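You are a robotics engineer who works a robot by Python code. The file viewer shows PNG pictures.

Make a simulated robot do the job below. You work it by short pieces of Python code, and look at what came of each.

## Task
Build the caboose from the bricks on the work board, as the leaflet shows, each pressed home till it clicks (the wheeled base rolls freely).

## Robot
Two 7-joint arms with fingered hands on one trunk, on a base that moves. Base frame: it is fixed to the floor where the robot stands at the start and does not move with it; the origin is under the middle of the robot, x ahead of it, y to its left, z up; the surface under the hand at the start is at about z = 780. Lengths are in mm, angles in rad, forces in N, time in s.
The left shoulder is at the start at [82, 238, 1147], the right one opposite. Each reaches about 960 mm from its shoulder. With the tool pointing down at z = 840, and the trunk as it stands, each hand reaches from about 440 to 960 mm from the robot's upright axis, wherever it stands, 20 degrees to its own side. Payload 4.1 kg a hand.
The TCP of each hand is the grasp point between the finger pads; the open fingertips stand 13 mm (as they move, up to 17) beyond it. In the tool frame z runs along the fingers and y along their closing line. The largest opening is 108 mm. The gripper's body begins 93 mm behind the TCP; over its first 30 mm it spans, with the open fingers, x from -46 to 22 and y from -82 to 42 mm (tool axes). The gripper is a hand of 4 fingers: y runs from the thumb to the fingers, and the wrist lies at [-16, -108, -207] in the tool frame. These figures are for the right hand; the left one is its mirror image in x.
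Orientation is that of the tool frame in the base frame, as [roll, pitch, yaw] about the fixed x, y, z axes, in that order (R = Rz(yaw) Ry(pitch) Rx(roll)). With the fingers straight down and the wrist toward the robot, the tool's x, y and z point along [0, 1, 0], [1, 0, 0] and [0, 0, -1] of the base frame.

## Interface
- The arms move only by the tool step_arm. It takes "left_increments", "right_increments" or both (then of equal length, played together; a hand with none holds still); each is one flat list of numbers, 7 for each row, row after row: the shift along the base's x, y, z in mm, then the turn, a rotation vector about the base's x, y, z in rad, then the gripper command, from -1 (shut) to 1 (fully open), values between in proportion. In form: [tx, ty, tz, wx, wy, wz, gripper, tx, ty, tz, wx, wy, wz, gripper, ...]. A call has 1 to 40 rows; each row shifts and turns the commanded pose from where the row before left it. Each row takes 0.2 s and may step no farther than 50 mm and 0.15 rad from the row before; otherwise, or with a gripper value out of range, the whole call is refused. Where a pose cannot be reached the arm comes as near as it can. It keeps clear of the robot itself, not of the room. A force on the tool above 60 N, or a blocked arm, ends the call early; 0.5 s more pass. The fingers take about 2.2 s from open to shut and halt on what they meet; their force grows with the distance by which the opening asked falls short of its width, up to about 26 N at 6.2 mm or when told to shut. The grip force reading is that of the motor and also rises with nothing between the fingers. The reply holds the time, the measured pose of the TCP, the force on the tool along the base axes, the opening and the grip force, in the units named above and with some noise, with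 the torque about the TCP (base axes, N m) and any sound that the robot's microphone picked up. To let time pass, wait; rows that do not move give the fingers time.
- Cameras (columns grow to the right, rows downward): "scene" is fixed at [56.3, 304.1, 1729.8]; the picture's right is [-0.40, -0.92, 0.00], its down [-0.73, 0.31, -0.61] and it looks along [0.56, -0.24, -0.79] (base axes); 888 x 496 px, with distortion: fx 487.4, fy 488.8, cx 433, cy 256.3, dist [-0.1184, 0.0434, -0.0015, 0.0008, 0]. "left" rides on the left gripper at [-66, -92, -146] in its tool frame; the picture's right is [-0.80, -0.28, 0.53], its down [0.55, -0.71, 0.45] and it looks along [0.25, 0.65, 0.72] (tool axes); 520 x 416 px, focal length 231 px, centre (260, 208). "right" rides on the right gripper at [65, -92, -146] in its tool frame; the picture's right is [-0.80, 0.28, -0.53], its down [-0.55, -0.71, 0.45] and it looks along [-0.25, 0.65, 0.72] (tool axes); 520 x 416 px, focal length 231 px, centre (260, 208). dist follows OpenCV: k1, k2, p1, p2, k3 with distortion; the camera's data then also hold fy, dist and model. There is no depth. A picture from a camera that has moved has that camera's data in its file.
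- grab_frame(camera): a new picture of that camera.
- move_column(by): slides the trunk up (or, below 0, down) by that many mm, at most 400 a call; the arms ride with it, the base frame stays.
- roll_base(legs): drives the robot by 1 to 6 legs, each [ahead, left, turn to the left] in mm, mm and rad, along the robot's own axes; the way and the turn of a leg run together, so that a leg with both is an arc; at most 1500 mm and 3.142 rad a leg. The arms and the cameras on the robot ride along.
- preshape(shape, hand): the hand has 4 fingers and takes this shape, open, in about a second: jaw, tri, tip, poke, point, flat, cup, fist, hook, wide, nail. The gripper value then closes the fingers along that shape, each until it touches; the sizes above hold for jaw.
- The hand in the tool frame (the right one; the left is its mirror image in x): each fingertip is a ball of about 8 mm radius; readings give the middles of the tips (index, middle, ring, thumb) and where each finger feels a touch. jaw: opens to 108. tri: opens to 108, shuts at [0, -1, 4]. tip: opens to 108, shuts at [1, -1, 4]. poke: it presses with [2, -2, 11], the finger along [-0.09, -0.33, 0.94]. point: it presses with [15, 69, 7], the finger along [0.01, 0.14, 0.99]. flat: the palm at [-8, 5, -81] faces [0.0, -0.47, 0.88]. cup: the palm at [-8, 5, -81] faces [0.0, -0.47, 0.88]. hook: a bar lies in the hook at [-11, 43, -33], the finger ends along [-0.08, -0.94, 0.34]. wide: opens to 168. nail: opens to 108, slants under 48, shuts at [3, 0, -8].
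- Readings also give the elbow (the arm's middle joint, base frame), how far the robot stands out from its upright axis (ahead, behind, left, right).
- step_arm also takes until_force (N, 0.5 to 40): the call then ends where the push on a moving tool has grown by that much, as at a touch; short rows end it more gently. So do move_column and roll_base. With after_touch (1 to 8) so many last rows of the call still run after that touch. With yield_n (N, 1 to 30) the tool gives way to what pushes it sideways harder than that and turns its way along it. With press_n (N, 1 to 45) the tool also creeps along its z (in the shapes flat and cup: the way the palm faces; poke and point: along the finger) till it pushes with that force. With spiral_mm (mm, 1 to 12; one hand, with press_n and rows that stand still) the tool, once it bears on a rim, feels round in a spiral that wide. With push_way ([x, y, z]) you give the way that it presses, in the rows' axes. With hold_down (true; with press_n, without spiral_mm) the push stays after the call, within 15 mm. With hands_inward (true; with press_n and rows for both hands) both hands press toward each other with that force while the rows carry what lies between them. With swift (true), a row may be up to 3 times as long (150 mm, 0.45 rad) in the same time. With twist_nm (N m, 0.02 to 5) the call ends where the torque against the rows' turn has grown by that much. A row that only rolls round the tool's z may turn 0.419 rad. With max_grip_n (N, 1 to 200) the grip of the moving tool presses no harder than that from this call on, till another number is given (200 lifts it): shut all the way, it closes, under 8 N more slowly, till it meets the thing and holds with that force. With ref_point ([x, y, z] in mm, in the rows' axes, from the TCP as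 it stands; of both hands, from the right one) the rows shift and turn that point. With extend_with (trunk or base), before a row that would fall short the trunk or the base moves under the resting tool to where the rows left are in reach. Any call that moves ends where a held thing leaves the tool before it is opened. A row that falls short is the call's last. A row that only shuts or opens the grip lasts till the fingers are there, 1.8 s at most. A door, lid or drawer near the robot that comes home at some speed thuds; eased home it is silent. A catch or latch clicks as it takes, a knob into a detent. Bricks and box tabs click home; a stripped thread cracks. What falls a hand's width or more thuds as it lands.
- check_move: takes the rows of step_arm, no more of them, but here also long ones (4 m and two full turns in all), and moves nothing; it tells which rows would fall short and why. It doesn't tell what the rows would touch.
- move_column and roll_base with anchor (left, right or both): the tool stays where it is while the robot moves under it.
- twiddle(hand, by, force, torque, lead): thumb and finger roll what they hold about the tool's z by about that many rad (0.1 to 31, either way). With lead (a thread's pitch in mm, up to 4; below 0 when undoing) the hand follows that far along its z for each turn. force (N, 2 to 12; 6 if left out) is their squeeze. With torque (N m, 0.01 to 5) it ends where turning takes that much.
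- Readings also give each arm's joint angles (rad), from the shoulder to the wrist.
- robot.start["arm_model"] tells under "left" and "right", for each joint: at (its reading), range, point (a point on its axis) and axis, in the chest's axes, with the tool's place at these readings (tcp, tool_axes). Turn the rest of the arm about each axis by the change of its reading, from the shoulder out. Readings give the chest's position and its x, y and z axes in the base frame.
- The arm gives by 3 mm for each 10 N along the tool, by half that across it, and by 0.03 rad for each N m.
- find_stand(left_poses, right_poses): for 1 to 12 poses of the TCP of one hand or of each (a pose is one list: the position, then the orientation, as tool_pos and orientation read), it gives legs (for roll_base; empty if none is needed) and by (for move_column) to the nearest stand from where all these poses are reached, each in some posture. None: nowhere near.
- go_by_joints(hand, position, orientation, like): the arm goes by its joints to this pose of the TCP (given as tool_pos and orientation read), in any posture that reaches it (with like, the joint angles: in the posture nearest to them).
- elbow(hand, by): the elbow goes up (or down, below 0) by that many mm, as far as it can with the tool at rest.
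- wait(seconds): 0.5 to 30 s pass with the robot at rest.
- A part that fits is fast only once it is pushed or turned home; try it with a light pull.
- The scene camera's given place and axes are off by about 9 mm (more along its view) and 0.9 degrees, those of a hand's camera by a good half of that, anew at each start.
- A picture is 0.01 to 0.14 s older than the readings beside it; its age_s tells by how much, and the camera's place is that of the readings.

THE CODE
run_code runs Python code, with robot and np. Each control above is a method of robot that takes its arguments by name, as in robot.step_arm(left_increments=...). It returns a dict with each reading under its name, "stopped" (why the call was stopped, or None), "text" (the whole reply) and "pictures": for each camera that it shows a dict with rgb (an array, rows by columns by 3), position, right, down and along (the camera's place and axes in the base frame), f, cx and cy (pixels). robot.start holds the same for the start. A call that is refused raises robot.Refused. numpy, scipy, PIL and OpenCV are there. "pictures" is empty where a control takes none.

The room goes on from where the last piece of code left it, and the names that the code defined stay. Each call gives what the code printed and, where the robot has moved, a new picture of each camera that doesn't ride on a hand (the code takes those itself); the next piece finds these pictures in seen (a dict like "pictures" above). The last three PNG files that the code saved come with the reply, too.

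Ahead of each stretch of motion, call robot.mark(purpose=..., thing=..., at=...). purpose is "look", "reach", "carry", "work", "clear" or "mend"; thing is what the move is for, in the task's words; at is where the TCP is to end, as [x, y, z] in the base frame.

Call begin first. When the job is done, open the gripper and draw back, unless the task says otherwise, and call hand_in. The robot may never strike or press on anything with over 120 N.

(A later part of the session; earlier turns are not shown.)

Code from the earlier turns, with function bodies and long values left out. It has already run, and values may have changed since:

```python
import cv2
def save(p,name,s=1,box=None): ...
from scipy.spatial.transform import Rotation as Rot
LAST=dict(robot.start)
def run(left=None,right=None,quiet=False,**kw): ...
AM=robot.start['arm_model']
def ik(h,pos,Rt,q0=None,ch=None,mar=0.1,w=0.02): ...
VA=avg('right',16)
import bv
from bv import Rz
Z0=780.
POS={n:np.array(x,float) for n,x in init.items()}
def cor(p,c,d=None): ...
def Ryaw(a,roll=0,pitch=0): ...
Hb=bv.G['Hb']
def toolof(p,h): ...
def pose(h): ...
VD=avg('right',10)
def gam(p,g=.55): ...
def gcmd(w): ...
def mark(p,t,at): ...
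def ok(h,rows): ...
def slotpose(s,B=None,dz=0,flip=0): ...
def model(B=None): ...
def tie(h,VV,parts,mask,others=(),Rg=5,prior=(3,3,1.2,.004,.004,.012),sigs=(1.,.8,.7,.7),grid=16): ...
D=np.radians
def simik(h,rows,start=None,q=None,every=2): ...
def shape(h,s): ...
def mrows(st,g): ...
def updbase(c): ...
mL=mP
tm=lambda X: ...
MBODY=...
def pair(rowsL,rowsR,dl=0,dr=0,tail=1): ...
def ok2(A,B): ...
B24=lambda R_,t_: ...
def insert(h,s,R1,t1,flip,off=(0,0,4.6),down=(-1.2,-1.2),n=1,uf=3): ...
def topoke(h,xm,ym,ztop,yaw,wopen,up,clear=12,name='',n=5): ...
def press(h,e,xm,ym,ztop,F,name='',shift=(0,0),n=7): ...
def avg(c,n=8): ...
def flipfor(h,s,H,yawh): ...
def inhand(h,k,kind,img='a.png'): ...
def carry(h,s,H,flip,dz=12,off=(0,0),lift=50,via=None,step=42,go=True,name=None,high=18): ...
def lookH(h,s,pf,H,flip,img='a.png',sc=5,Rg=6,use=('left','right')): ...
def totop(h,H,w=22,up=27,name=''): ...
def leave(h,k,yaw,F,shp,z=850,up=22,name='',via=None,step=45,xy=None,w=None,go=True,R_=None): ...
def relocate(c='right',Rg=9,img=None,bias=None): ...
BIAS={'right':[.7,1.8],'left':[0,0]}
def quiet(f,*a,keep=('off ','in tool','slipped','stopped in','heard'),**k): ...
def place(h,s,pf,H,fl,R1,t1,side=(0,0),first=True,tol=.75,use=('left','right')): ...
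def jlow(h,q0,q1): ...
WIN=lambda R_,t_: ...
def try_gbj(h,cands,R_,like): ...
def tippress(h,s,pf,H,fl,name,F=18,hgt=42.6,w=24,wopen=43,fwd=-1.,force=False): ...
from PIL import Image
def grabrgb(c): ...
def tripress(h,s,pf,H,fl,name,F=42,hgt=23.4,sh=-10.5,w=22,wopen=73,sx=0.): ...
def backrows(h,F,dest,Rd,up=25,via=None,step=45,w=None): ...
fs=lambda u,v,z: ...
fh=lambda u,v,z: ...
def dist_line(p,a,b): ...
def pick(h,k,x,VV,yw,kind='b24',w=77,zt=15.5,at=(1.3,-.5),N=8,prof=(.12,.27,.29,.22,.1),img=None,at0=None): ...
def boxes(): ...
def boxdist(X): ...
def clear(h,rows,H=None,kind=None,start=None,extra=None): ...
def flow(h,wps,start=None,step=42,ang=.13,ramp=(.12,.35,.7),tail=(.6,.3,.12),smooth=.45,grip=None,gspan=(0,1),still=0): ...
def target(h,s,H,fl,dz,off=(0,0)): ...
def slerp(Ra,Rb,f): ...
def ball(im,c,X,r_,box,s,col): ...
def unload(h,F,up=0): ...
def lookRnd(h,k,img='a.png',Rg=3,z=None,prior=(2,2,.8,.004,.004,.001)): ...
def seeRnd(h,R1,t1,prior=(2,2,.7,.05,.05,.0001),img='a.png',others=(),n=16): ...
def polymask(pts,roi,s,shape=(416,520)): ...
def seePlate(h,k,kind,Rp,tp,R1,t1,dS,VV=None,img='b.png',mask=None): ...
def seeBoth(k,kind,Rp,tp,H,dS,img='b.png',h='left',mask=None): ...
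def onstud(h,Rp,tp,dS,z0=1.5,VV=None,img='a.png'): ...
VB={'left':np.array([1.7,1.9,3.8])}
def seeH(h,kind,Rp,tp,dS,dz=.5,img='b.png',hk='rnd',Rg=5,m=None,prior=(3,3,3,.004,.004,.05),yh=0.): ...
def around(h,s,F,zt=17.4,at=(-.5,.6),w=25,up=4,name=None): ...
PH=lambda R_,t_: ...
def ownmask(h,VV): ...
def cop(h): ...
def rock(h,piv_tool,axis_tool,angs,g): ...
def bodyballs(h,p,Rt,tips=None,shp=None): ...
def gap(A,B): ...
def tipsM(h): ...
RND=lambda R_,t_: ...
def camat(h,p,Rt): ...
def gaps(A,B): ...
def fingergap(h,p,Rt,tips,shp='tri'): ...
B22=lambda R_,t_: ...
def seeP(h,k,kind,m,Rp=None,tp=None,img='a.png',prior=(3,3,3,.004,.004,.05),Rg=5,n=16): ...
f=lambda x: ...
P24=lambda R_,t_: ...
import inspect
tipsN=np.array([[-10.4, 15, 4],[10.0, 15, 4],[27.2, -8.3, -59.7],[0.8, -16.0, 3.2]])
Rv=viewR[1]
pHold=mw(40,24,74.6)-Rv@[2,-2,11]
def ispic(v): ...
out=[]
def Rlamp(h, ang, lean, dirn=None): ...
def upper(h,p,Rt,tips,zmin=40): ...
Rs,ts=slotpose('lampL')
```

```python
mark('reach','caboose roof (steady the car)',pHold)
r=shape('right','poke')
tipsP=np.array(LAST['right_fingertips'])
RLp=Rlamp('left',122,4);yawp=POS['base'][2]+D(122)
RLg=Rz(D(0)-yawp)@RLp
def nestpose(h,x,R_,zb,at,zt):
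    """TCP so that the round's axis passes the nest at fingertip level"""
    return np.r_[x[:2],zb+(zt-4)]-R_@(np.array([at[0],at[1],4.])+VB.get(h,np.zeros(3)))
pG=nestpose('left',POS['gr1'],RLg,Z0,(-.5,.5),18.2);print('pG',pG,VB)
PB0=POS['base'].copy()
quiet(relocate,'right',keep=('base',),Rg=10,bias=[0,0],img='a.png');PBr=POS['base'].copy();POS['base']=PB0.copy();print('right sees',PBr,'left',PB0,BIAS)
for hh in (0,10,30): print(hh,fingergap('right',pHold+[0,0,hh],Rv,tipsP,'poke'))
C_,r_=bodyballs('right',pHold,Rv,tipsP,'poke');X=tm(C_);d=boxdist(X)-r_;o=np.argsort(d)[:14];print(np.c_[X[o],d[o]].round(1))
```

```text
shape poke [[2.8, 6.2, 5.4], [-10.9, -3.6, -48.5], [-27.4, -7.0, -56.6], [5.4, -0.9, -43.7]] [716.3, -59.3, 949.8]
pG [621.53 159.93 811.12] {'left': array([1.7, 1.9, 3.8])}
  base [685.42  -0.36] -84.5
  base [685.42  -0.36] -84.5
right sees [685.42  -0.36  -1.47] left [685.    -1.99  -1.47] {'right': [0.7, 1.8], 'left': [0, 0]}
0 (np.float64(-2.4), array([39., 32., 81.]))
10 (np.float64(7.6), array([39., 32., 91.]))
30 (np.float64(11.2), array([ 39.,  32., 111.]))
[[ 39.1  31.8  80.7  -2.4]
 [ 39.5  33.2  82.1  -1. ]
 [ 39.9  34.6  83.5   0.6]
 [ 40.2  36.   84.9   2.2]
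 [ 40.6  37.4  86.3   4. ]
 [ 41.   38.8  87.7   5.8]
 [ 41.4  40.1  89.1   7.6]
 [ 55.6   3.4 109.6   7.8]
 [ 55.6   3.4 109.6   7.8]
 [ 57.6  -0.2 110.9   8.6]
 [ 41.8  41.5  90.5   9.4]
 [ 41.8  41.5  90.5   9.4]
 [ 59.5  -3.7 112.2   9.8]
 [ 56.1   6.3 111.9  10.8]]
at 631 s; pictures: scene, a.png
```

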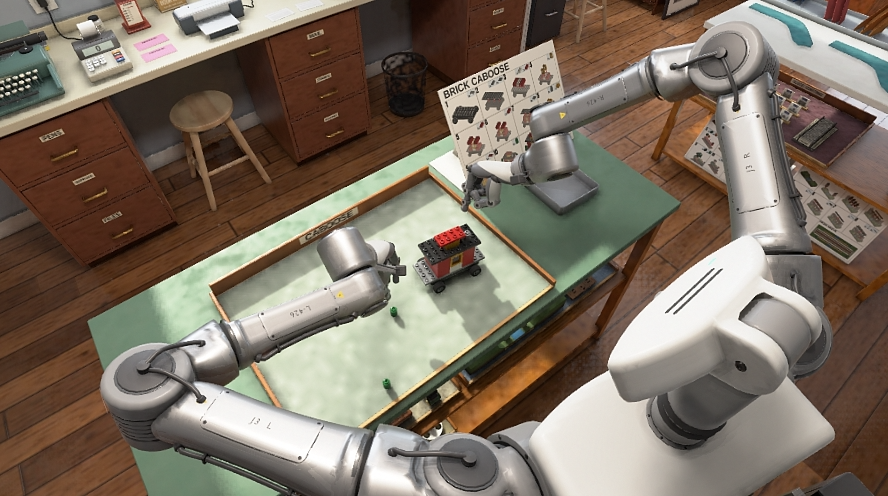

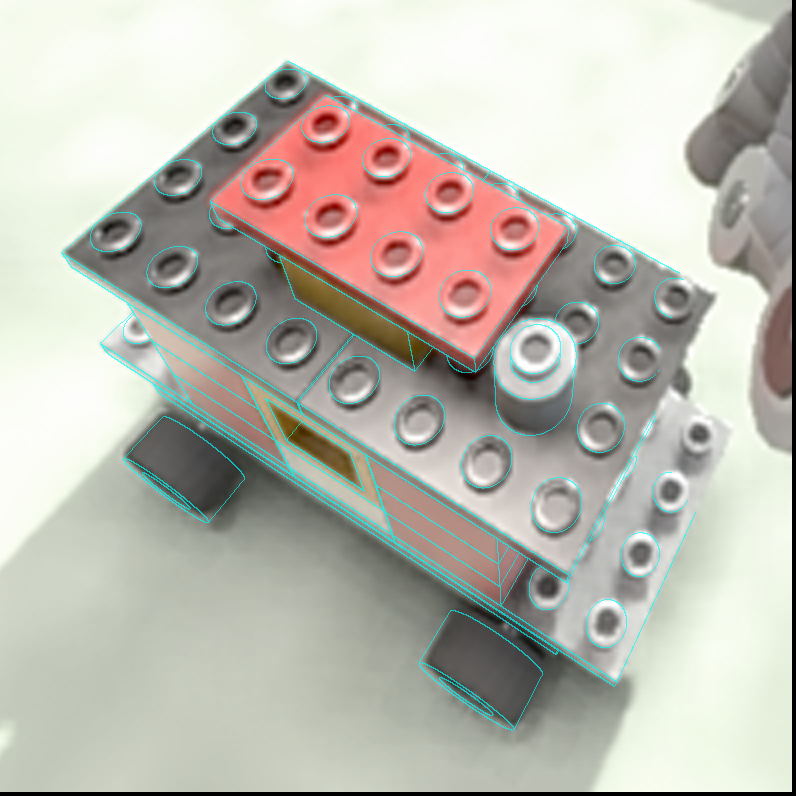

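```python
def mwB(B,x,y,z): return np.r_[B[:2],Z0+Hb]+Rz(B[2])@np.array([x,y,z],float)
pHold=mwB(PBr,48,16,70.4+8.9+2)-Rv@(tipsP[0]+[1.5,.5,.8])
print(pHold,fingergap('right',pHold,Rv,tipsP,'poke'))
C_,r_=bodyballs('right',pHold,Rv,tipsP,'poke');X=tm(C_);d=boxdist(X)-r_;hi=X[:,2]>95;print('upper',d[hi].min(),X[hi][d[hi].argmin()])
B=flow('right',[(pHold+[0,0,22],Rv),(pHold+[0,0,6],Rv)],step=12)
pl,Rl=pose('left')
A=flow('left',[(pG+[0,0,38],RLg),(pG+[0,0,1.0],RLg)],step=20,ang=.12,tail=(.6,.35,.18,.07),grip=gcmd(28))
A,B=pair(A,B,tail=1);print(len(A),A[:,2].round(1));gaps(A,B);print(ok2(A,B));_=simik('left',A,every=0)
```

```text
[700.87 -54.7  906.03] (np.float64(-1.7), array([48., 16., 81.]))
upper 13.238536613811867 [ 64.75 -12.18 110.32]
12 [ -1.4  -4.   -8.  -11.4 -11.4 -12.  -16.6 -11.7  -6.9  -3.5  -1.4   0. ]
  gap between hands [177, 177, 177, 178, 170, 160, 161, 165, 168, 170, 170, 170]
every row is in reach

  end q [ 1.04  1.05 -1.48  2.29  0.48 -1.28  1.71] margin 0.23 max step 0.15
at 631 s; pictures: scene
```

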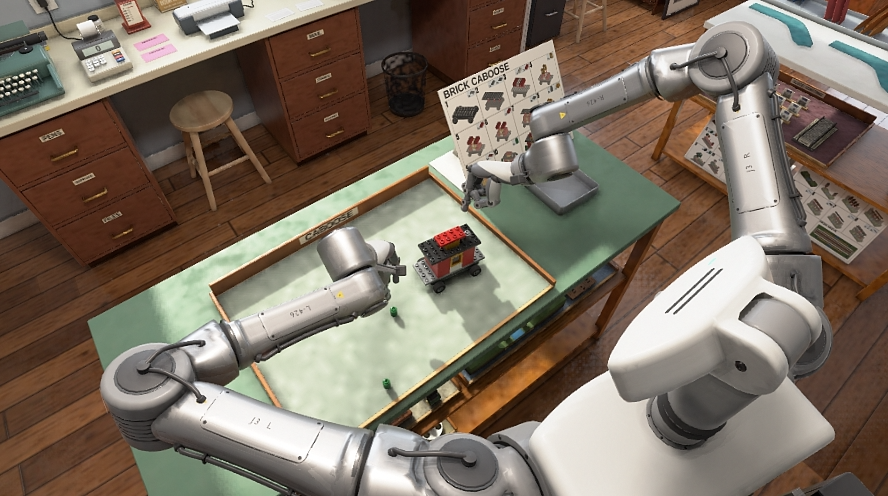

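```python
mark('reach','green lamp',pG)
r=run(left=A,right=B,max_grip_n=7)
x,VV,H=lookRnd('left','gr1',img='a.png');print(x,H[1],'axis at tip level (true)',H[1]+H[0][:,2]*14-VB['left'])
print(r['left_fingertips'])
VRr=avg('right',10);save(VRr,'b.png',3,(80,150,380,400))
```

```text
t 634.2 stopped: None
  left pos [621.2, 160.6, 812.9] ori [-3.104, 0.06, 1.567] F [-0.3, -0.9, -1.1] T [-0.02, -0.01, -0.03] w 28.4 gf 0.1
  right pos [702.5, -55.7, 912.3] ori [3.051, -0.436, 1.873] F [-0.2, -0.6, 0.3] T [-0.01, 0.0, 0.0] w 0.1 gf 0.0
   left joints allow a turn about the tool's z of : [1.047, -1.396]
   right joints allow a turn about the tool's z of : [6.283, -2.793]
   gr1 [623.64 160.79] 0.0 coarse [0. 0.] 0.54/0.25 sc 13 in tool [ 2.04  2.96 22.12]
[623.64 160.79   0.  ] [ 2.04  2.96 22.12] axis at tip level (true) [-0.48  0.53  4.35]
[[-10.4, 21.6, 3.4], [10.0, 21.8, 3.8], [27.2, -8.3, -59.7], [0.8, -23.0, 3.2]]
at 634 s; pictures: scene, a.png, b.png
```

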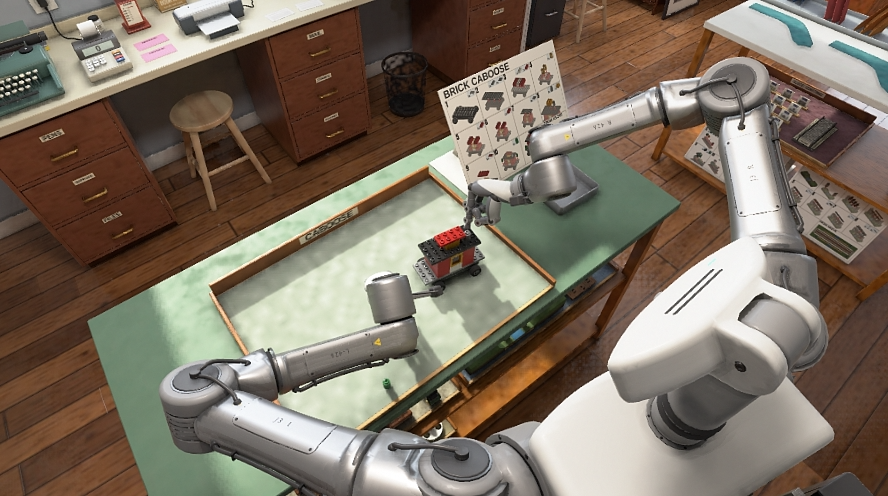

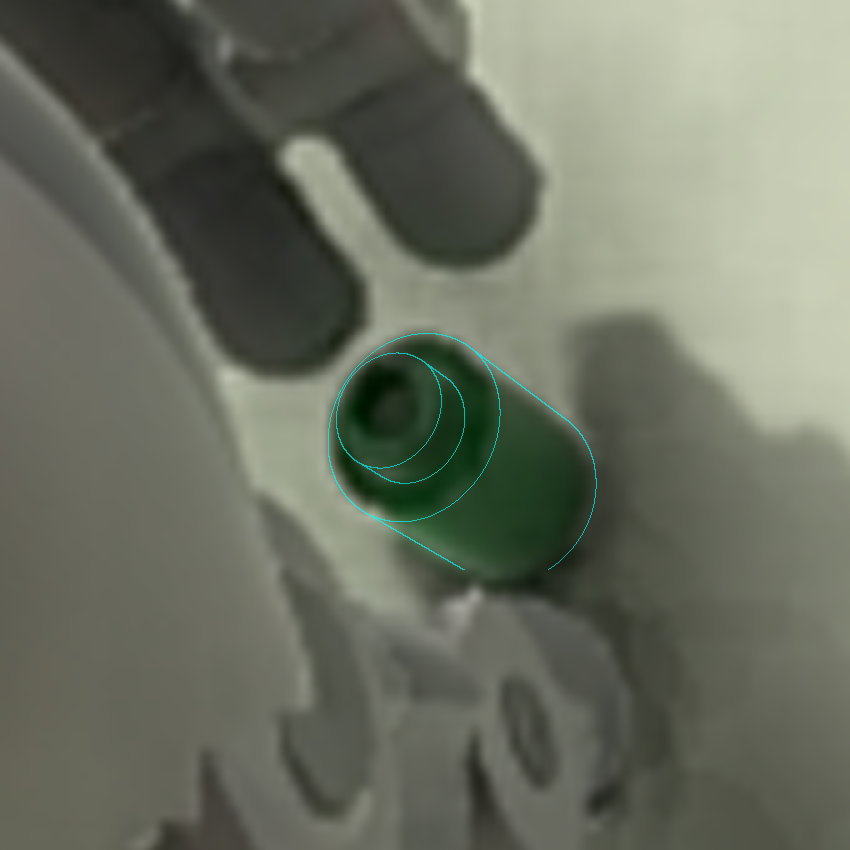

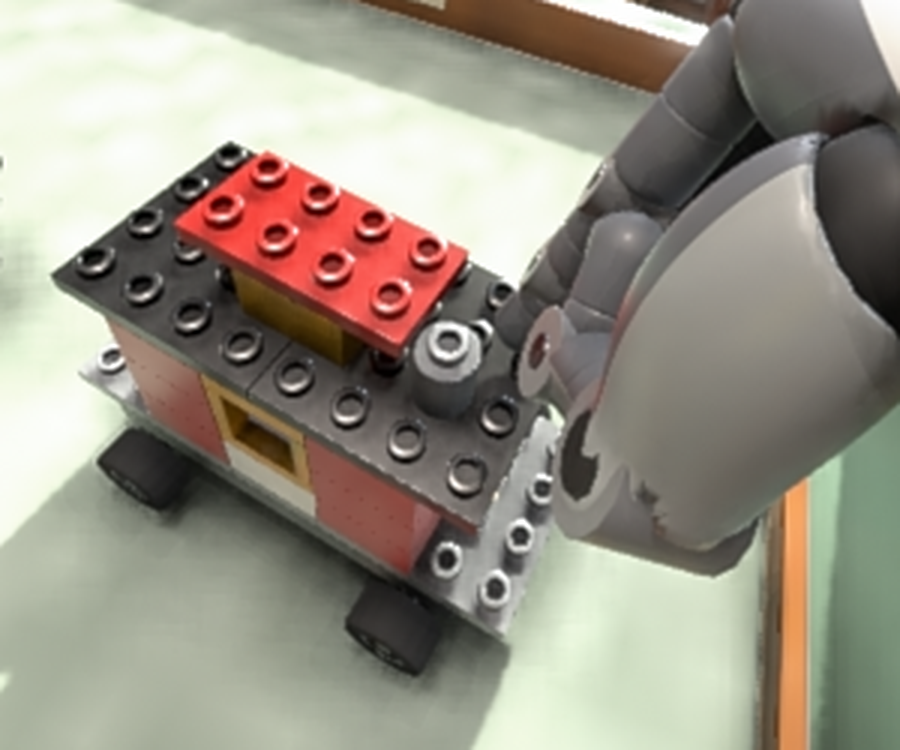

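```python
p,Rt=pose('right');dv=pHold-p;print(dv)
mark('work','caboose roof (hold the car down)',pHold-[0,0,2])
rows=np.array([[dv[0]*.6,dv[1]*.6,-2,0,0,0,1],[dv[0]*.4,dv[1]*.4,-1.5,0,0,0,1]]+[[0,0,0,0,0,0,1]]*6)
r=run(right=rows,press_n=8,push_way=[0,0,-1],hold_down=True)
print(r['right_fingertips'],r.get('right_touch'))
mark('reach','green lamp',pG)
r=run(left=[[0,0,0,0,0,0,gcmd(21)],[0,0,0,0,0,0,-1],[0,0,0,0,0,0,-1]],max_grip_n=7)
print(r['left_fingertips'],r.get('left_touch'),r['right_wrist_force'])
Hc,R1,t1,VV=seeRnd('left',np.eye(3),np.r_[POS['gr1'][:2],Z0],img='a.png')
print(Hc[1],np.degrees(np.cross([0,0,1],R1[:,2])))
VRr=avg('right',10);save(VRr,'b.png',3,(80,150,380,400))
```

```text
[-0.74 -0.27 -4.92]
t 635.9 stopped: None
  right pos [701.4, -56.8, 905.6] ori [3.047, -0.437, 1.874] F [-0.6, 0.5, 8.3] T [0.04, 0.01, 0.02] w 0.1 gf 0.0
   left_mean force : [0.25, -0.18, -0.27]
   right_mean force : [0.86, 0.1, 9.13]
   right_still pressing with : 8
   right_touch : [[-0.6, -0.5, 8.3], None, None, None]
   right joints allow a turn about the tool's z of : [6.283, -2.793]
[[3.2, -1.2, 2.9], [-9.7, -4.0, -51.0], [-27.3, -8.0, -59.9], [5.8, -3.4, -43.5]] [[-0.6, -0.5, 8.3], None, None, None]
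t 638.0 stopped: None
  left pos [620.7, 160.7, 813.3] ori [-3.104, 0.059, 1.567] F [-0.1, -1.1, -0.3] T [0.01, 0.01, -0.01] w 9.8 gf 5.2
   left_mean force : [0.03, 0.1, 0.21]
   left_touch : [[-4.9, 5.0, 3.8], [5.9, 6.0, 4.5], None, [0.3, -7.8, 3.0]]
   right_mean force : [-0.4, -0.22, 8.12]
   right_still pressing with : 8
   right_touch : [[0.4, -0.1, 7.7], None, None, None]
   left joints allow a turn about the tool's z of : [1.047, -1.396]
[[-9.2, 11.0, 3.6], [11.0, 11.3, 3.6], [26.9, -7.2, -62.9], [-0.1, -13.7, 3.3]] [[-4.9, 5.0, 3.8], [5.9, 6.0, 4.5], None, [0.3, -7.8, 3.0]] [-1.7, -0.1, 9.1]
  mfit d [-1.95  0.24 -0.12 -0.82 -0.11  0.  ] sd [0.31 0.21 0.42 0.63 0.76 0.01] sc [10] last 0.13
  world [621.68 161.04 788.86] [-0.82 -0.11  0.  ] in tool [ 2.21  1.43 22.63] tilt about tool x,y [-2.23  2.54]
  roi (np.int64(228), np.int64(219), np.int64(303), np.int64(294))
[ 2.21  1.43 22.63] [-0.82 -0.11  0.  ]
at 638 s; pictures: scene, a.png, b.png
```

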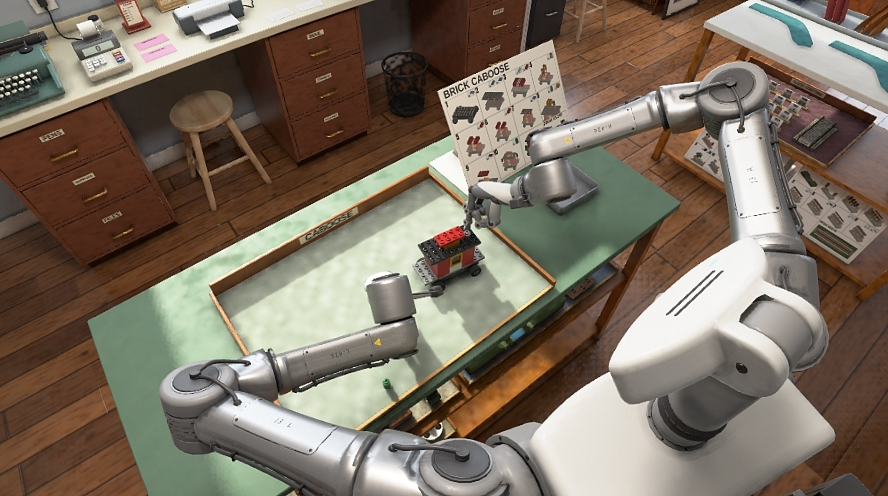

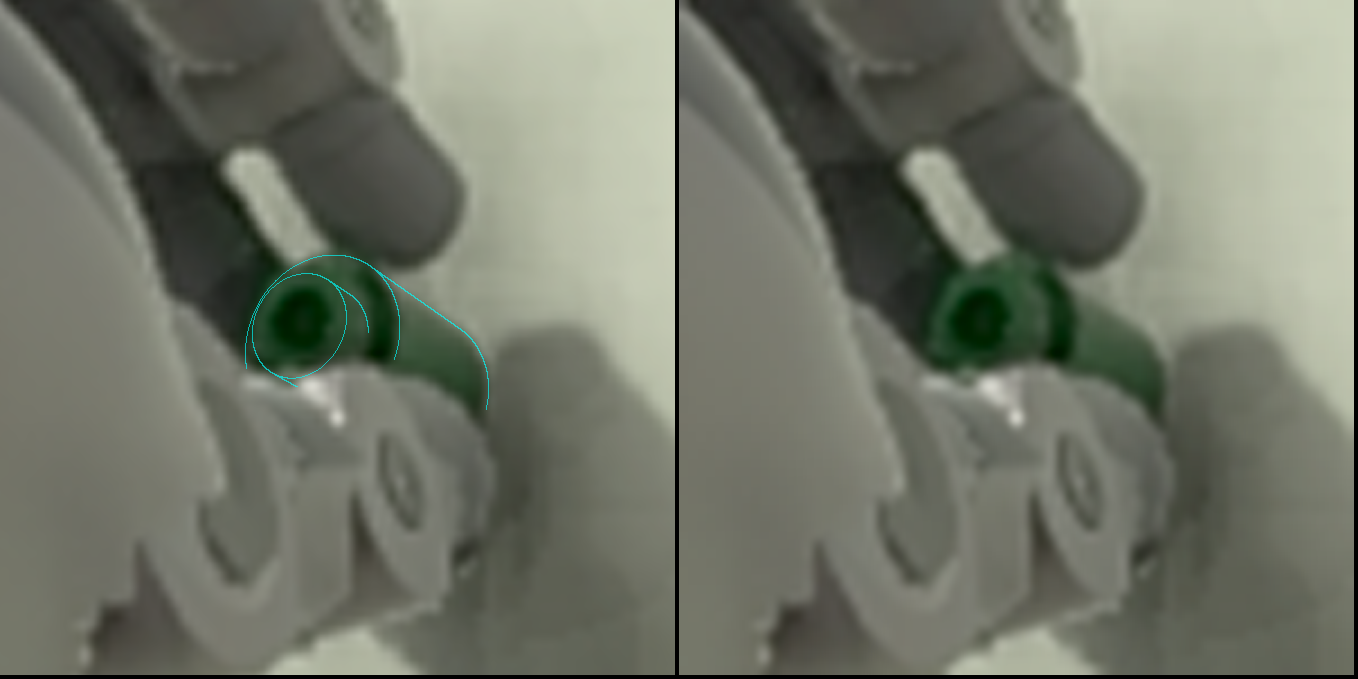

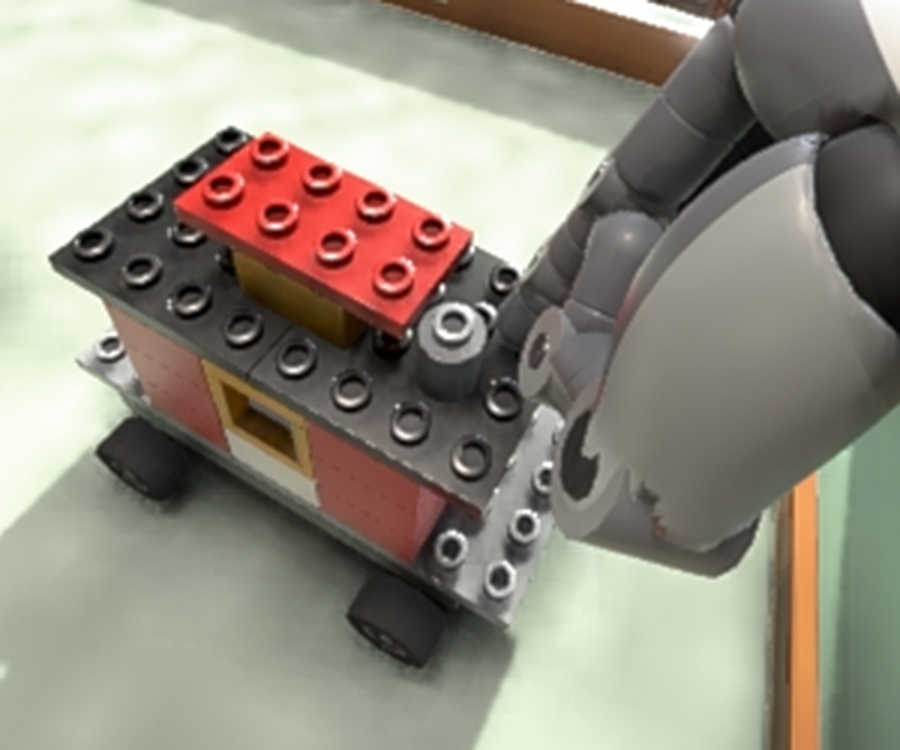

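```python
PBr0=PBr.copy();POS['base']=PBr.copy()
quiet(relocate,'right',keep=('base',),Rg=6,bias=[0,0],img='a.png');PBr=POS['base'].copy();POS['base']=PB0+(PBr-PBr0);print(PBr,POS['base'],np.degrees(POS['base'][2]))
HL=(RLg.T@np.eye(3),Hc[1].copy())
pl,Rl=pose('left');HL=(Rl.T@np.eye(3),Hc[1].copy())
RLp=Rlamp('left',122,4)
def lampTCP(s,off,R_,H):
    Rs,ts=slotpose(s);return ts+Rz(POS['base'][2])@np.array(off,float)-R_@H[1]
p1=lampTCP('lampL',(-30,-6,16),RLp,HL);p2=lampTCP('lampL',(-1,0,9),RLp,HL)
A=flow('left',[(pl+[0,0,30],Rl),(p1,RLp),(p2,RLp)],step=20,ang=.11,tail=(.6,.35,.18,.07),still=1)
tipsH=np.array(LAST['left_fingertips'])
P_,R_=pl.copy(),Rl.copy();o=[]
for w in A:
    P_=P_+w[:3];R_=Rot.from_rotvec(w[3:6]).as_matrix()@R_;o.append((upper('left',P_+R_@VB['left'],R_,tipsH)[0],boxdist(tm(P_+R_@HL[1]))[0].round(1)))
print([(float(a),float(b)) for a,b in o]);gaps(A,np.zeros_like(A));print(ok('left',A));_=simik('left',A,every=0);print(p2)
```

```text
base [685.19   0.26] -84.4
  base [685.18   0.2 ] -84.4
[685.18   0.2   -1.47] [684.77  -1.43  -1.47] -84.19986869949783
[(74.3, 94.2), (74.0, 92.2), (73.8, 89.2), (70.4, 82.2), (63.6, 71.6), (56.4, 60.7), (49.1, 49.9), (38.1, 39.5), (29.3, 29.9), (15.3, 17.8), (8.5, 9.2), (6.6, 6.9), (6.3, 6.1), (6.2, 5.8), (6.2, 5.8)]
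  gap between hands [168, 165, 160, 145, 124, 103, 83, 65, 49, 36, 29, 25, 23, 23, 23]
True
  end q [ 1.21  0.65 -1.36  2.1   0.8  -1.89  2.3 ] margin 0.12 max step 0.11
[653.73  67.37 859.64]
at 638 s; pictures: scene, a.png
```

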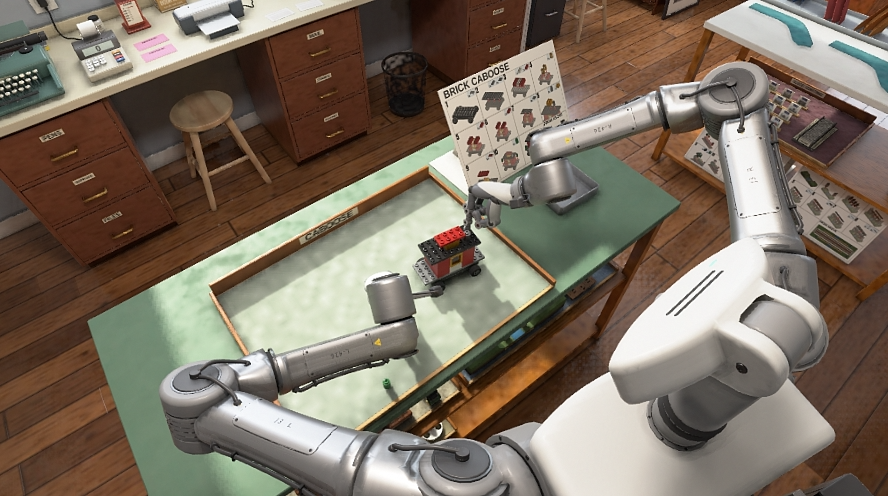

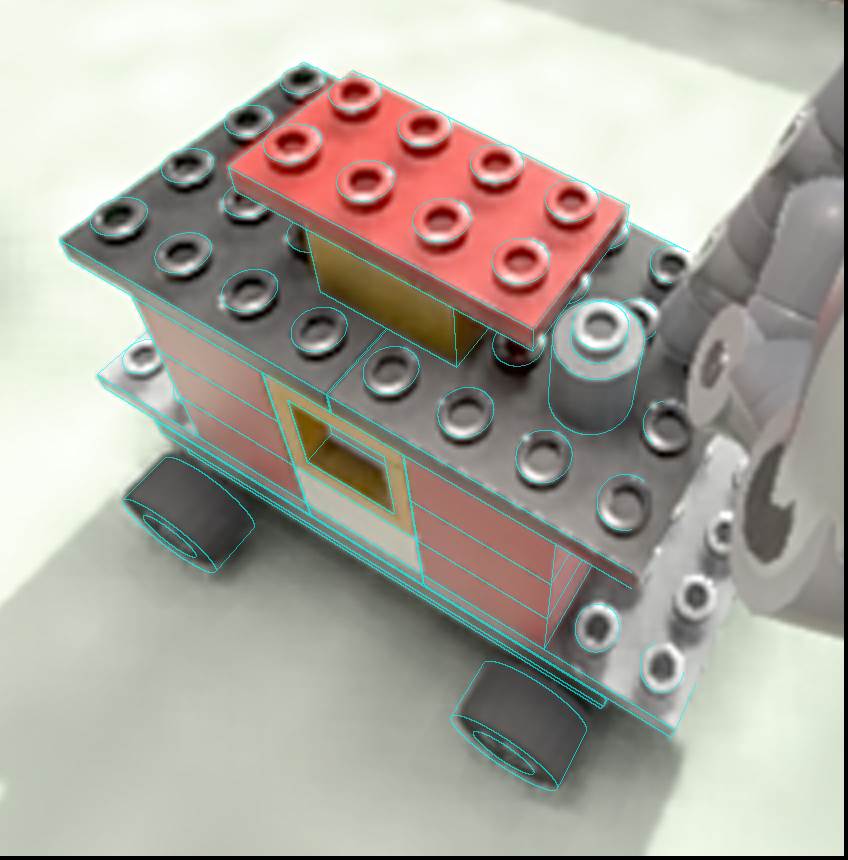

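```python
mark('carry','green lamp',p2)
r=run(left=A)
print(r['left_fingertips'],r.get('left_touch'),r['right_wrist_force'])
V=avg('left',16);VR=avg('right',16)
save(gam(V,.7),'a.png',5,(190,150,390,340));save(gam(VR,.9),'b.png',6,(50,190,210,340))
```

```text
t 641.5 stopped: None
  left pos [653.4, 67.8, 861.6] ori [-3.11, 0.058, 2.231] F [0.4, 0.3, 0.8] T [0.05, -0.02, 0.02] w 9.2 gf 6.8
   left_touch : [[-6.1, 6.5, 4.0], [6.3, 6.0, 4.3], None, [0.6, -6.6, 2.8]]
   right_still pressing with : 8
   right_touch : [[-0.9, -0.5, 8.4], None, None, None]
   left joints allow a turn about the tool's z of : [1.92, -0.698]
[[-9.8, 10.0, 3.1], [8.9, 9.7, 3.7], [26.8, -4.0, -71.3], [-0.1, -13.7, 3.3]] [[-6.1, 6.5, 4.0], [6.3, 6.0, 4.3], None, [0.6, -6.6, 2.8]] [0.7, 0.6, 7.9]
at 642 s; pictures: scene, a.png, b.png
```

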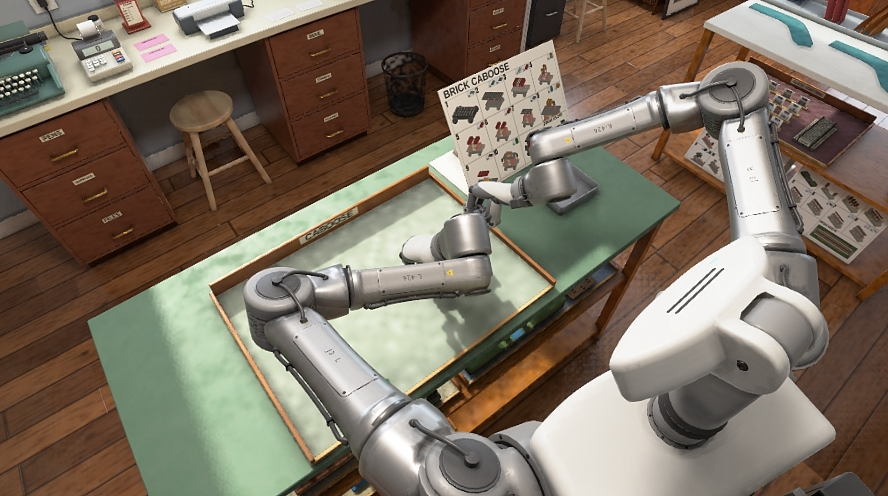

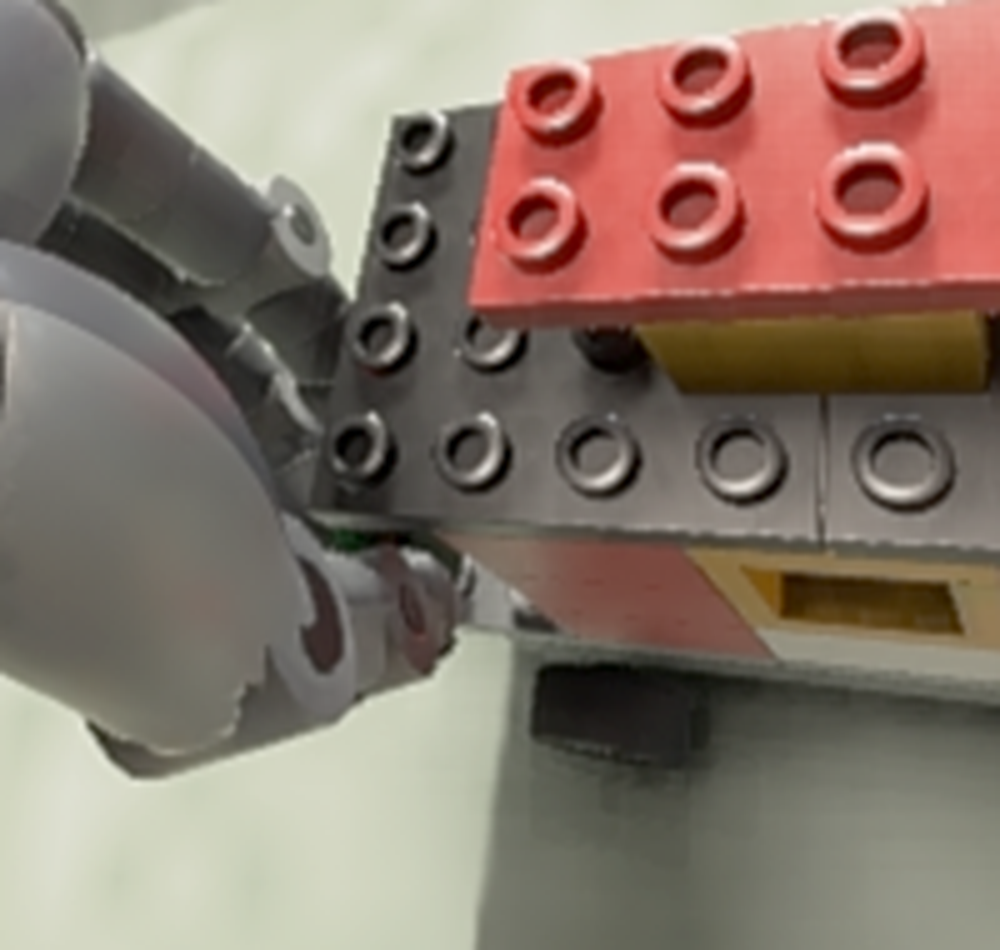

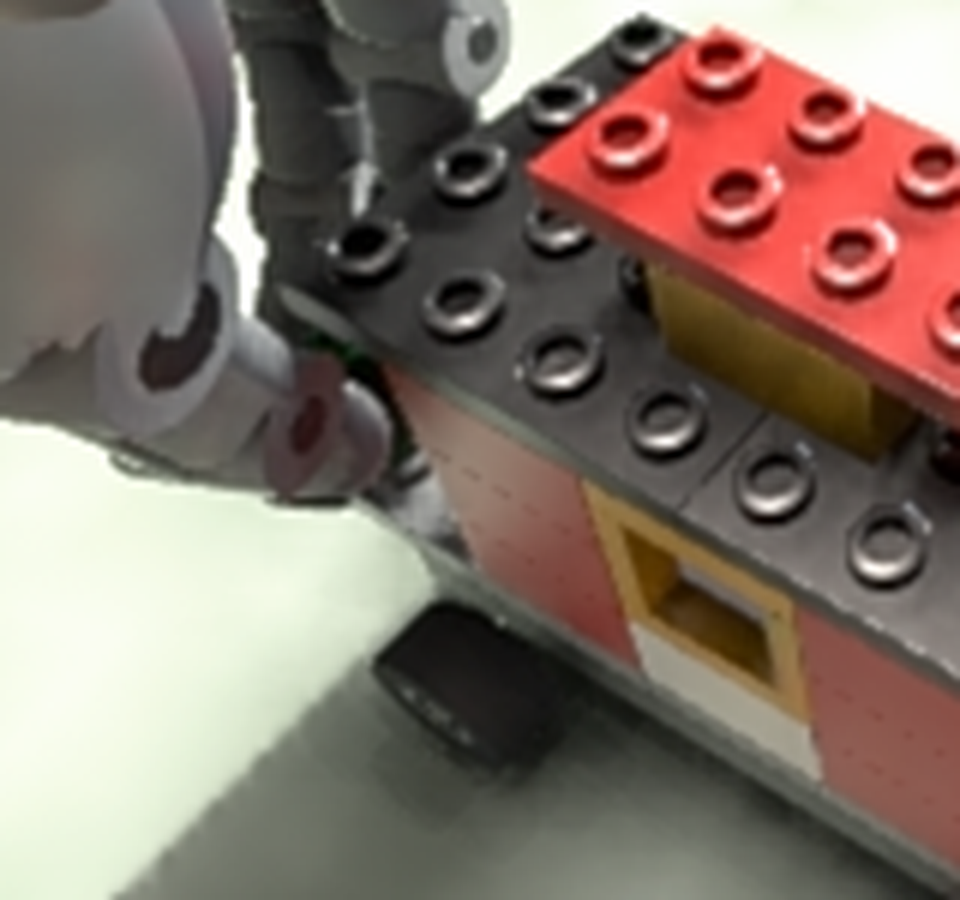

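```python
roi=(236,232,296,282)
c=cor(V,'left');p,Rt=toolof(V,'left');R1,t1=Rt@Hc[0],p+Rt@Hc[1]
im1=np.array(Image.fromarray(gam(cor(VV,'left'),.5)['rgb']).crop(roi).resize((720,600),Image.LANCZOS))
im2=np.array(Image.fromarray(gam(c,.5)['rgb']).crop(roi).resize((720,600),Image.LANCZOS))
im3=bv.overlay(gam(c,.5),[('rnd',R1,t1)],roi=roi,s=12)
im4=bv.overlay(gam(c,.5),model(),roi=roi,s=12)
save(np.vstack([np.hstack([im1,im2]),np.hstack([im3,im4])]),'a.png')
```

```text
at 642 s; pictures: a.png
```

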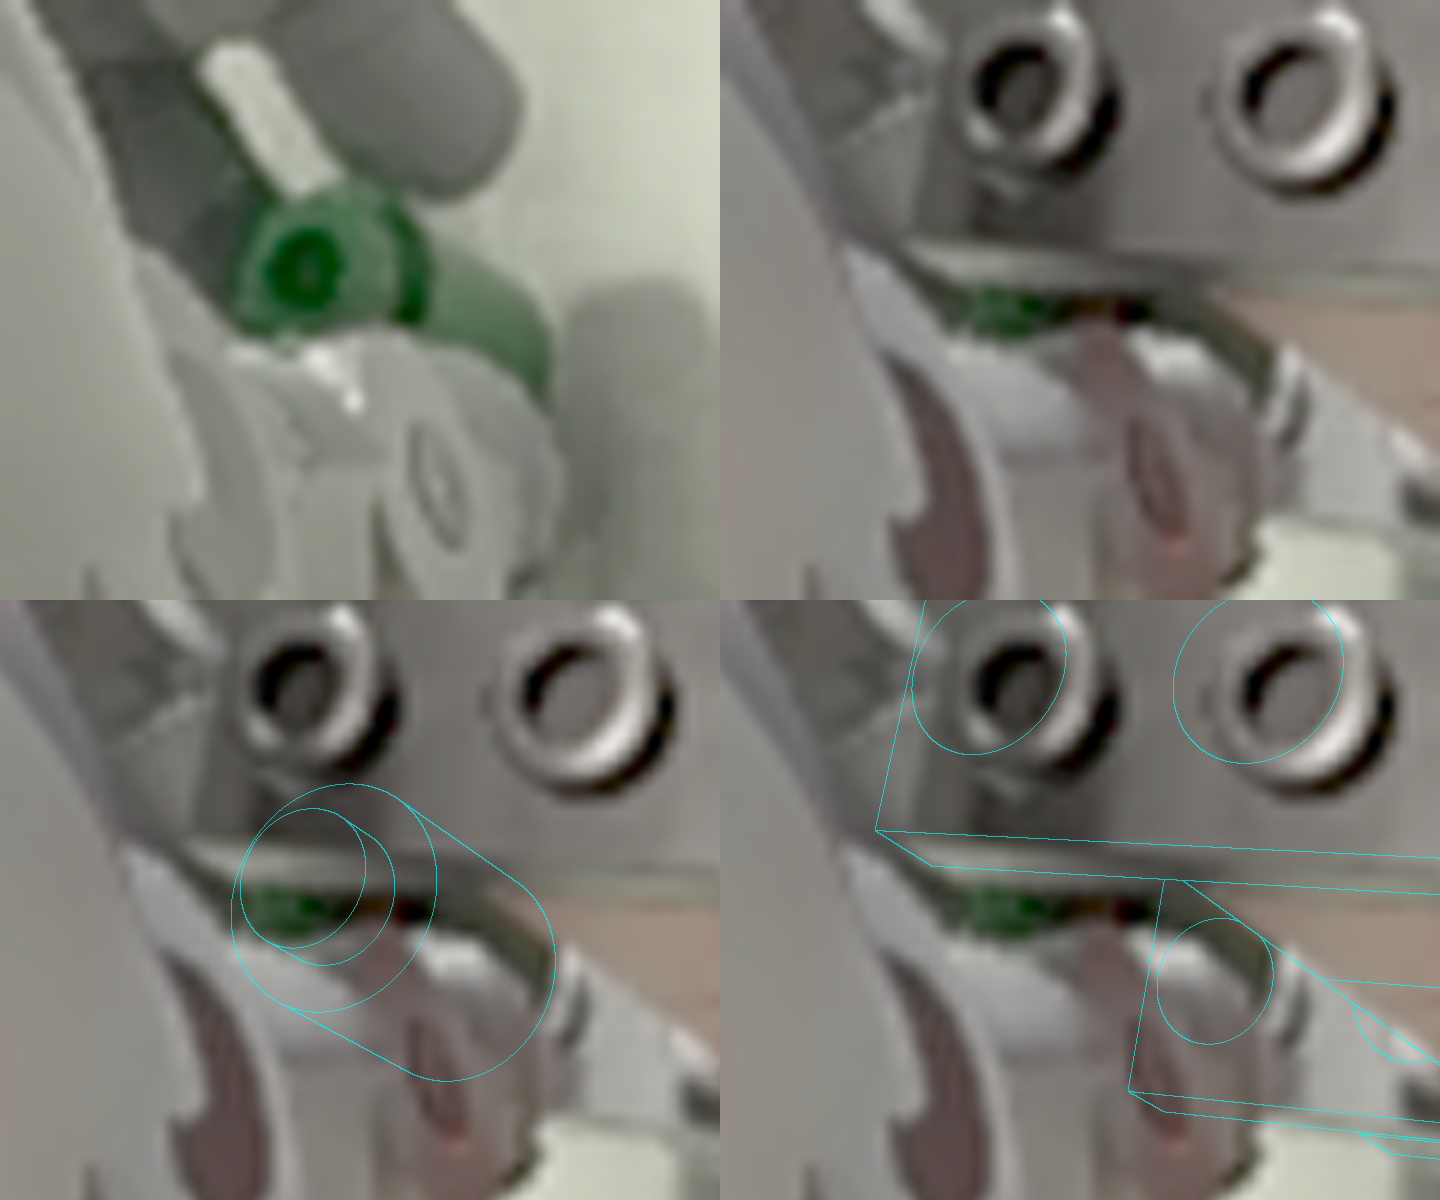

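```python
def handpoly():
    m=MBODY['left'].copy()
    m|=polymask([(150,120),(205,150),(240,180),(252,185),(257,200),(256,215),(252,250),(262,254),(278,254),(283,262),(283,278),(278,287),(255,297),(200,312),(150,312)])
    return m
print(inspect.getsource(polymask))
def seeLamp(h,s,H,m,img='a.png',Rg=6,n=16,priors=((3,3,4,.012,.012,.02),),roi=None,VV=None,sc=4):
    VV=avg(h,n) if VV is None else VV;p,Rt=toolof(VV,h);R1,t1=Rt@H[0],p+Rt@H[1];res=[]
    for pr in priors:
        ct=tie(h,VV,model(),m,others=[('rnd',R1,t1)],Rg=Rg,prior=pr,sigs=(1.5,1.2,1,.8,.7,.7,.7,.7),grid=12)
        x,cc=ct['tie'];Q=Rot.from_rotvec(x[3:6]).as_matrix();R2,t2=Q.T@R1,cc+Q.T@(t1-cc-x[:3])
        Rs,ts=slotpose(s);Bm=Rz(POS['base'][2]);d=(t2-ts)@Bm
        print('  lamp-seat (model)',d.round(2),'tilt',np.degrees(np.cross([0,0,1],R2[:,2])@Bm)[:2].round(1));res.append((d,ct,R2,t2))
    if img:
        d,ct,R2,t2=res[0];u=bv.proj(ct,ts+[0,0,10])[0].astype(int)
        save(bv.overlay(gam(ct,.6),model()+[('rnd',R2,t2)],roi=roi or (u[0]-50,u[1]-130,u[0]+210,u[1]+70),s=sc,mask=m),img)
        save(bv.overlay(gam(ct,.55),model()+[('rnd',R2,t2)],roi=(u[0]-35,u[1]-30,u[0]+45,u[1]+40),s=12),'b.png')
    return res
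mL=handpoly()
res=seeLamp('left','lampL',Hc,mL,VV=V,priors=((3,3,4,.012,.012,.02),(3,3,4,.004,.004,.02),(3,3,1,.004,.004,.02)))
```

```text
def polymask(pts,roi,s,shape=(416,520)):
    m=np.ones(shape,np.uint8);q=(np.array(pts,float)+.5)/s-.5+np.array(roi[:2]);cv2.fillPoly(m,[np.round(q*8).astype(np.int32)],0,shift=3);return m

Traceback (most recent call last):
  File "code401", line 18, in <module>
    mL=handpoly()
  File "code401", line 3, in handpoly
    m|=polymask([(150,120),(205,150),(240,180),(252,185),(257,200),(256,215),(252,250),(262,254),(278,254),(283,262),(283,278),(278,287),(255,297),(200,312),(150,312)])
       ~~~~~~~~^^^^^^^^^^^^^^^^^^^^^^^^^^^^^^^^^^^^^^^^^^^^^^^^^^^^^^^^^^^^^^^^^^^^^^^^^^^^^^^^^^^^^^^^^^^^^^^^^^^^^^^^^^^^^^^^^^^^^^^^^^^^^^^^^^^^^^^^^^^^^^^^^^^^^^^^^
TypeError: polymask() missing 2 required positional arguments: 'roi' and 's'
at 642 s; pictures: none, as the robot has not moved
```

```python
def pm(pts):
    m=np.zeros((416,520),np.uint8);cv2.fillPoly(m,[np.round(np.array(pts,float)*8).astype(np.int32)],1,shift=3);return m
print(MBODY['left'].dtype,MBODY['left'].mean())
mL=(MBODY['left'].astype(np.uint8)|pm([(150,120),(205,150),(240,180),(252,185),(257,200),(256,215),(252,250),(262,256),(278,256),(281,262),(282.5,278),(278,287),(255,297),(200,312),(150,312)])).astype(MBODY['left'].dtype)
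def seeLamp(h,s,H,m,img='a.png',Rg=6,n=16,priors=((3,3,4,.012,.012,.02),),roi=None,VV=None,sc=4):
    VV=avg(h,n) if VV is None else VV;p,Rt=toolof(VV,h);R1,t1=Rt@H[0],p+Rt@H[1];res=[]
    for pr in priors:
        ct=tie(h,VV,model(),m,others=[('rnd',R1,t1)],Rg=Rg,prior=pr,sigs=(1.5,1.2,1,.8,.7,.7,.7,.7),grid=12)
        x,cc=ct['tie'];Q=Rot.from_rotvec(x[3:6]).as_matrix();R2,t2=Q.T@R1,cc+Q.T@(t1-cc-x[:3])
        Rs,ts=slotpose(s);Bm=Rz(POS['base'][2]);d=(t2-ts)@Bm
        print('  lamp-seat (model)',d.round(2),'tilt',np.degrees(np.cross([0,0,1],R2[:,2])@Bm)[:2].round(1));res.append((d,ct,R2,t2))
    if img:
        d,ct,R2,t2=res[0];u=bv.proj(ct,ts+[0,0,10])[0].astype(int)
        save(bv.overlay(gam(ct,.6),model()+[('rnd',R2,t2)],roi=roi or (u[0]-50,u[1]-130,u[0]+210,u[1]+70),s=sc,mask=m),img)
        save(bv.overlay(gam(ct,.55),model()+[('rnd',R2,t2)],roi=(u[0]-35,u[1]-30,u[0]+45,u[1]+40),s=12),'b.png')
    return res
res=seeLamp('left','lampL',Hc,mL,VV=V,priors=((3,3,4,.012,.012,.02),(3,3,4,.004,.004,.02),(3,3,1,.004,.004,.02)))
```

```text
uint8 0.1832193047337278
  tie left [-0.62 -1.83 -0.62 -0.11  0.1  -0.17] sc 12 coarse [4. 2.] 0.42/0.19
  lamp-seat (model) [-1.94 -0.41 10.76] tilt [ 0.9 -0.3]
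  tie left [-0.62 -1.83 -0.62 -0.1   0.1  -0.17] sc 12 coarse [4. 2.] 0.42/0.19
  lamp-seat (model) [-1.94 -0.41 10.76] tilt [ 0.9 -0.3]
  tie left [-0.62 -1.83 -0.62 -0.1   0.1  -0.17] sc 12 coarse [4. 2.] 0.42/0.19
  lamp-seat (model) [-1.94 -0.41 10.76] tilt [ 0.9 -0.3]
at 642 s; pictures: a.png, b.png
```

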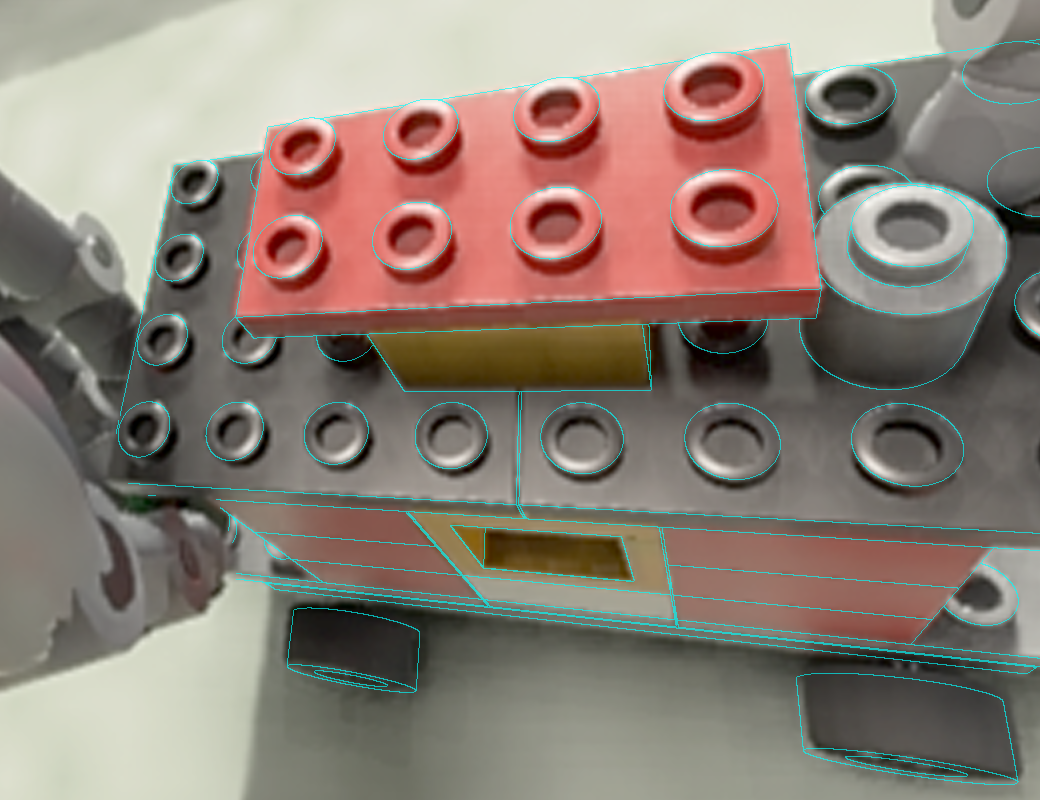

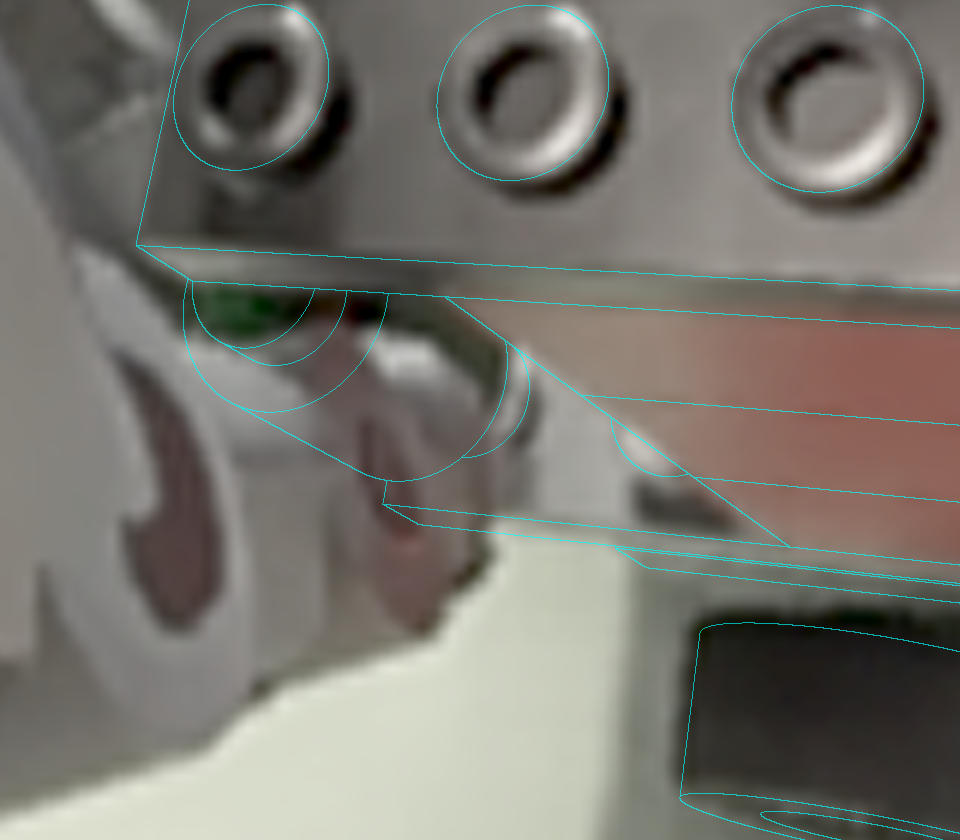

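```python
d=res[0][0];updbase(res[0][1])
mark('carry','green lamp',lampTCP('lampL',(0,0,0),RLp,Hc))
tot=np.array([-d[0],-d[1],5.6-d[2]])
r=run(left=mrows([[tot[0]*.6,tot[1]*.6,tot[2]*.35],[tot[0]*.4,tot[1]*.4,tot[2]*.45],[0,0,tot[2]*.2],[0,0,0]],-1))
res=seeLamp('left','lampL',Hc,mL,Rg=3);print(r['left_fingertips'],r['right_wrist_force'])
```

```text
base [684.15  -3.26] -84.4
t 642.9 stopped: None
  left pos [655.9, 64.9, 856.5] ori [-3.11, 0.058, 2.231] F [-0.3, -0.5, 3.0] T [0.01, -0.01, 0.03] w 9.8 gf 6.5
   left_touch : [[-5.7, 5.8, 3.4], [6.3, 6.8, 4.2], None, [0.6, -6.6, 3.2]]
   right_still pressing with : 8
   right_touch : [[-0.4, -3.1, 7.5], None, None, None]
   left joints allow a turn about the tool's z of : [1.92, -0.698]
  tie left [-1.42 -2.15 -0.49 -0.04 -0.85 -0.14] sc 11 coarse [3. 3.] 0.14/0.12
  lamp-seat (model) [-1.03  1.56  4.45] tilt [-0.1 -0.4]
[[-9.8, 10.0, 3.1], [8.9, 9.7, 3.7], [26.8, -4.0, -71.3], [-0.1, -13.7, 3.3]] [5.1, 0.5, 8.3]
at 643 s; pictures: scene, a.png, b.png
```

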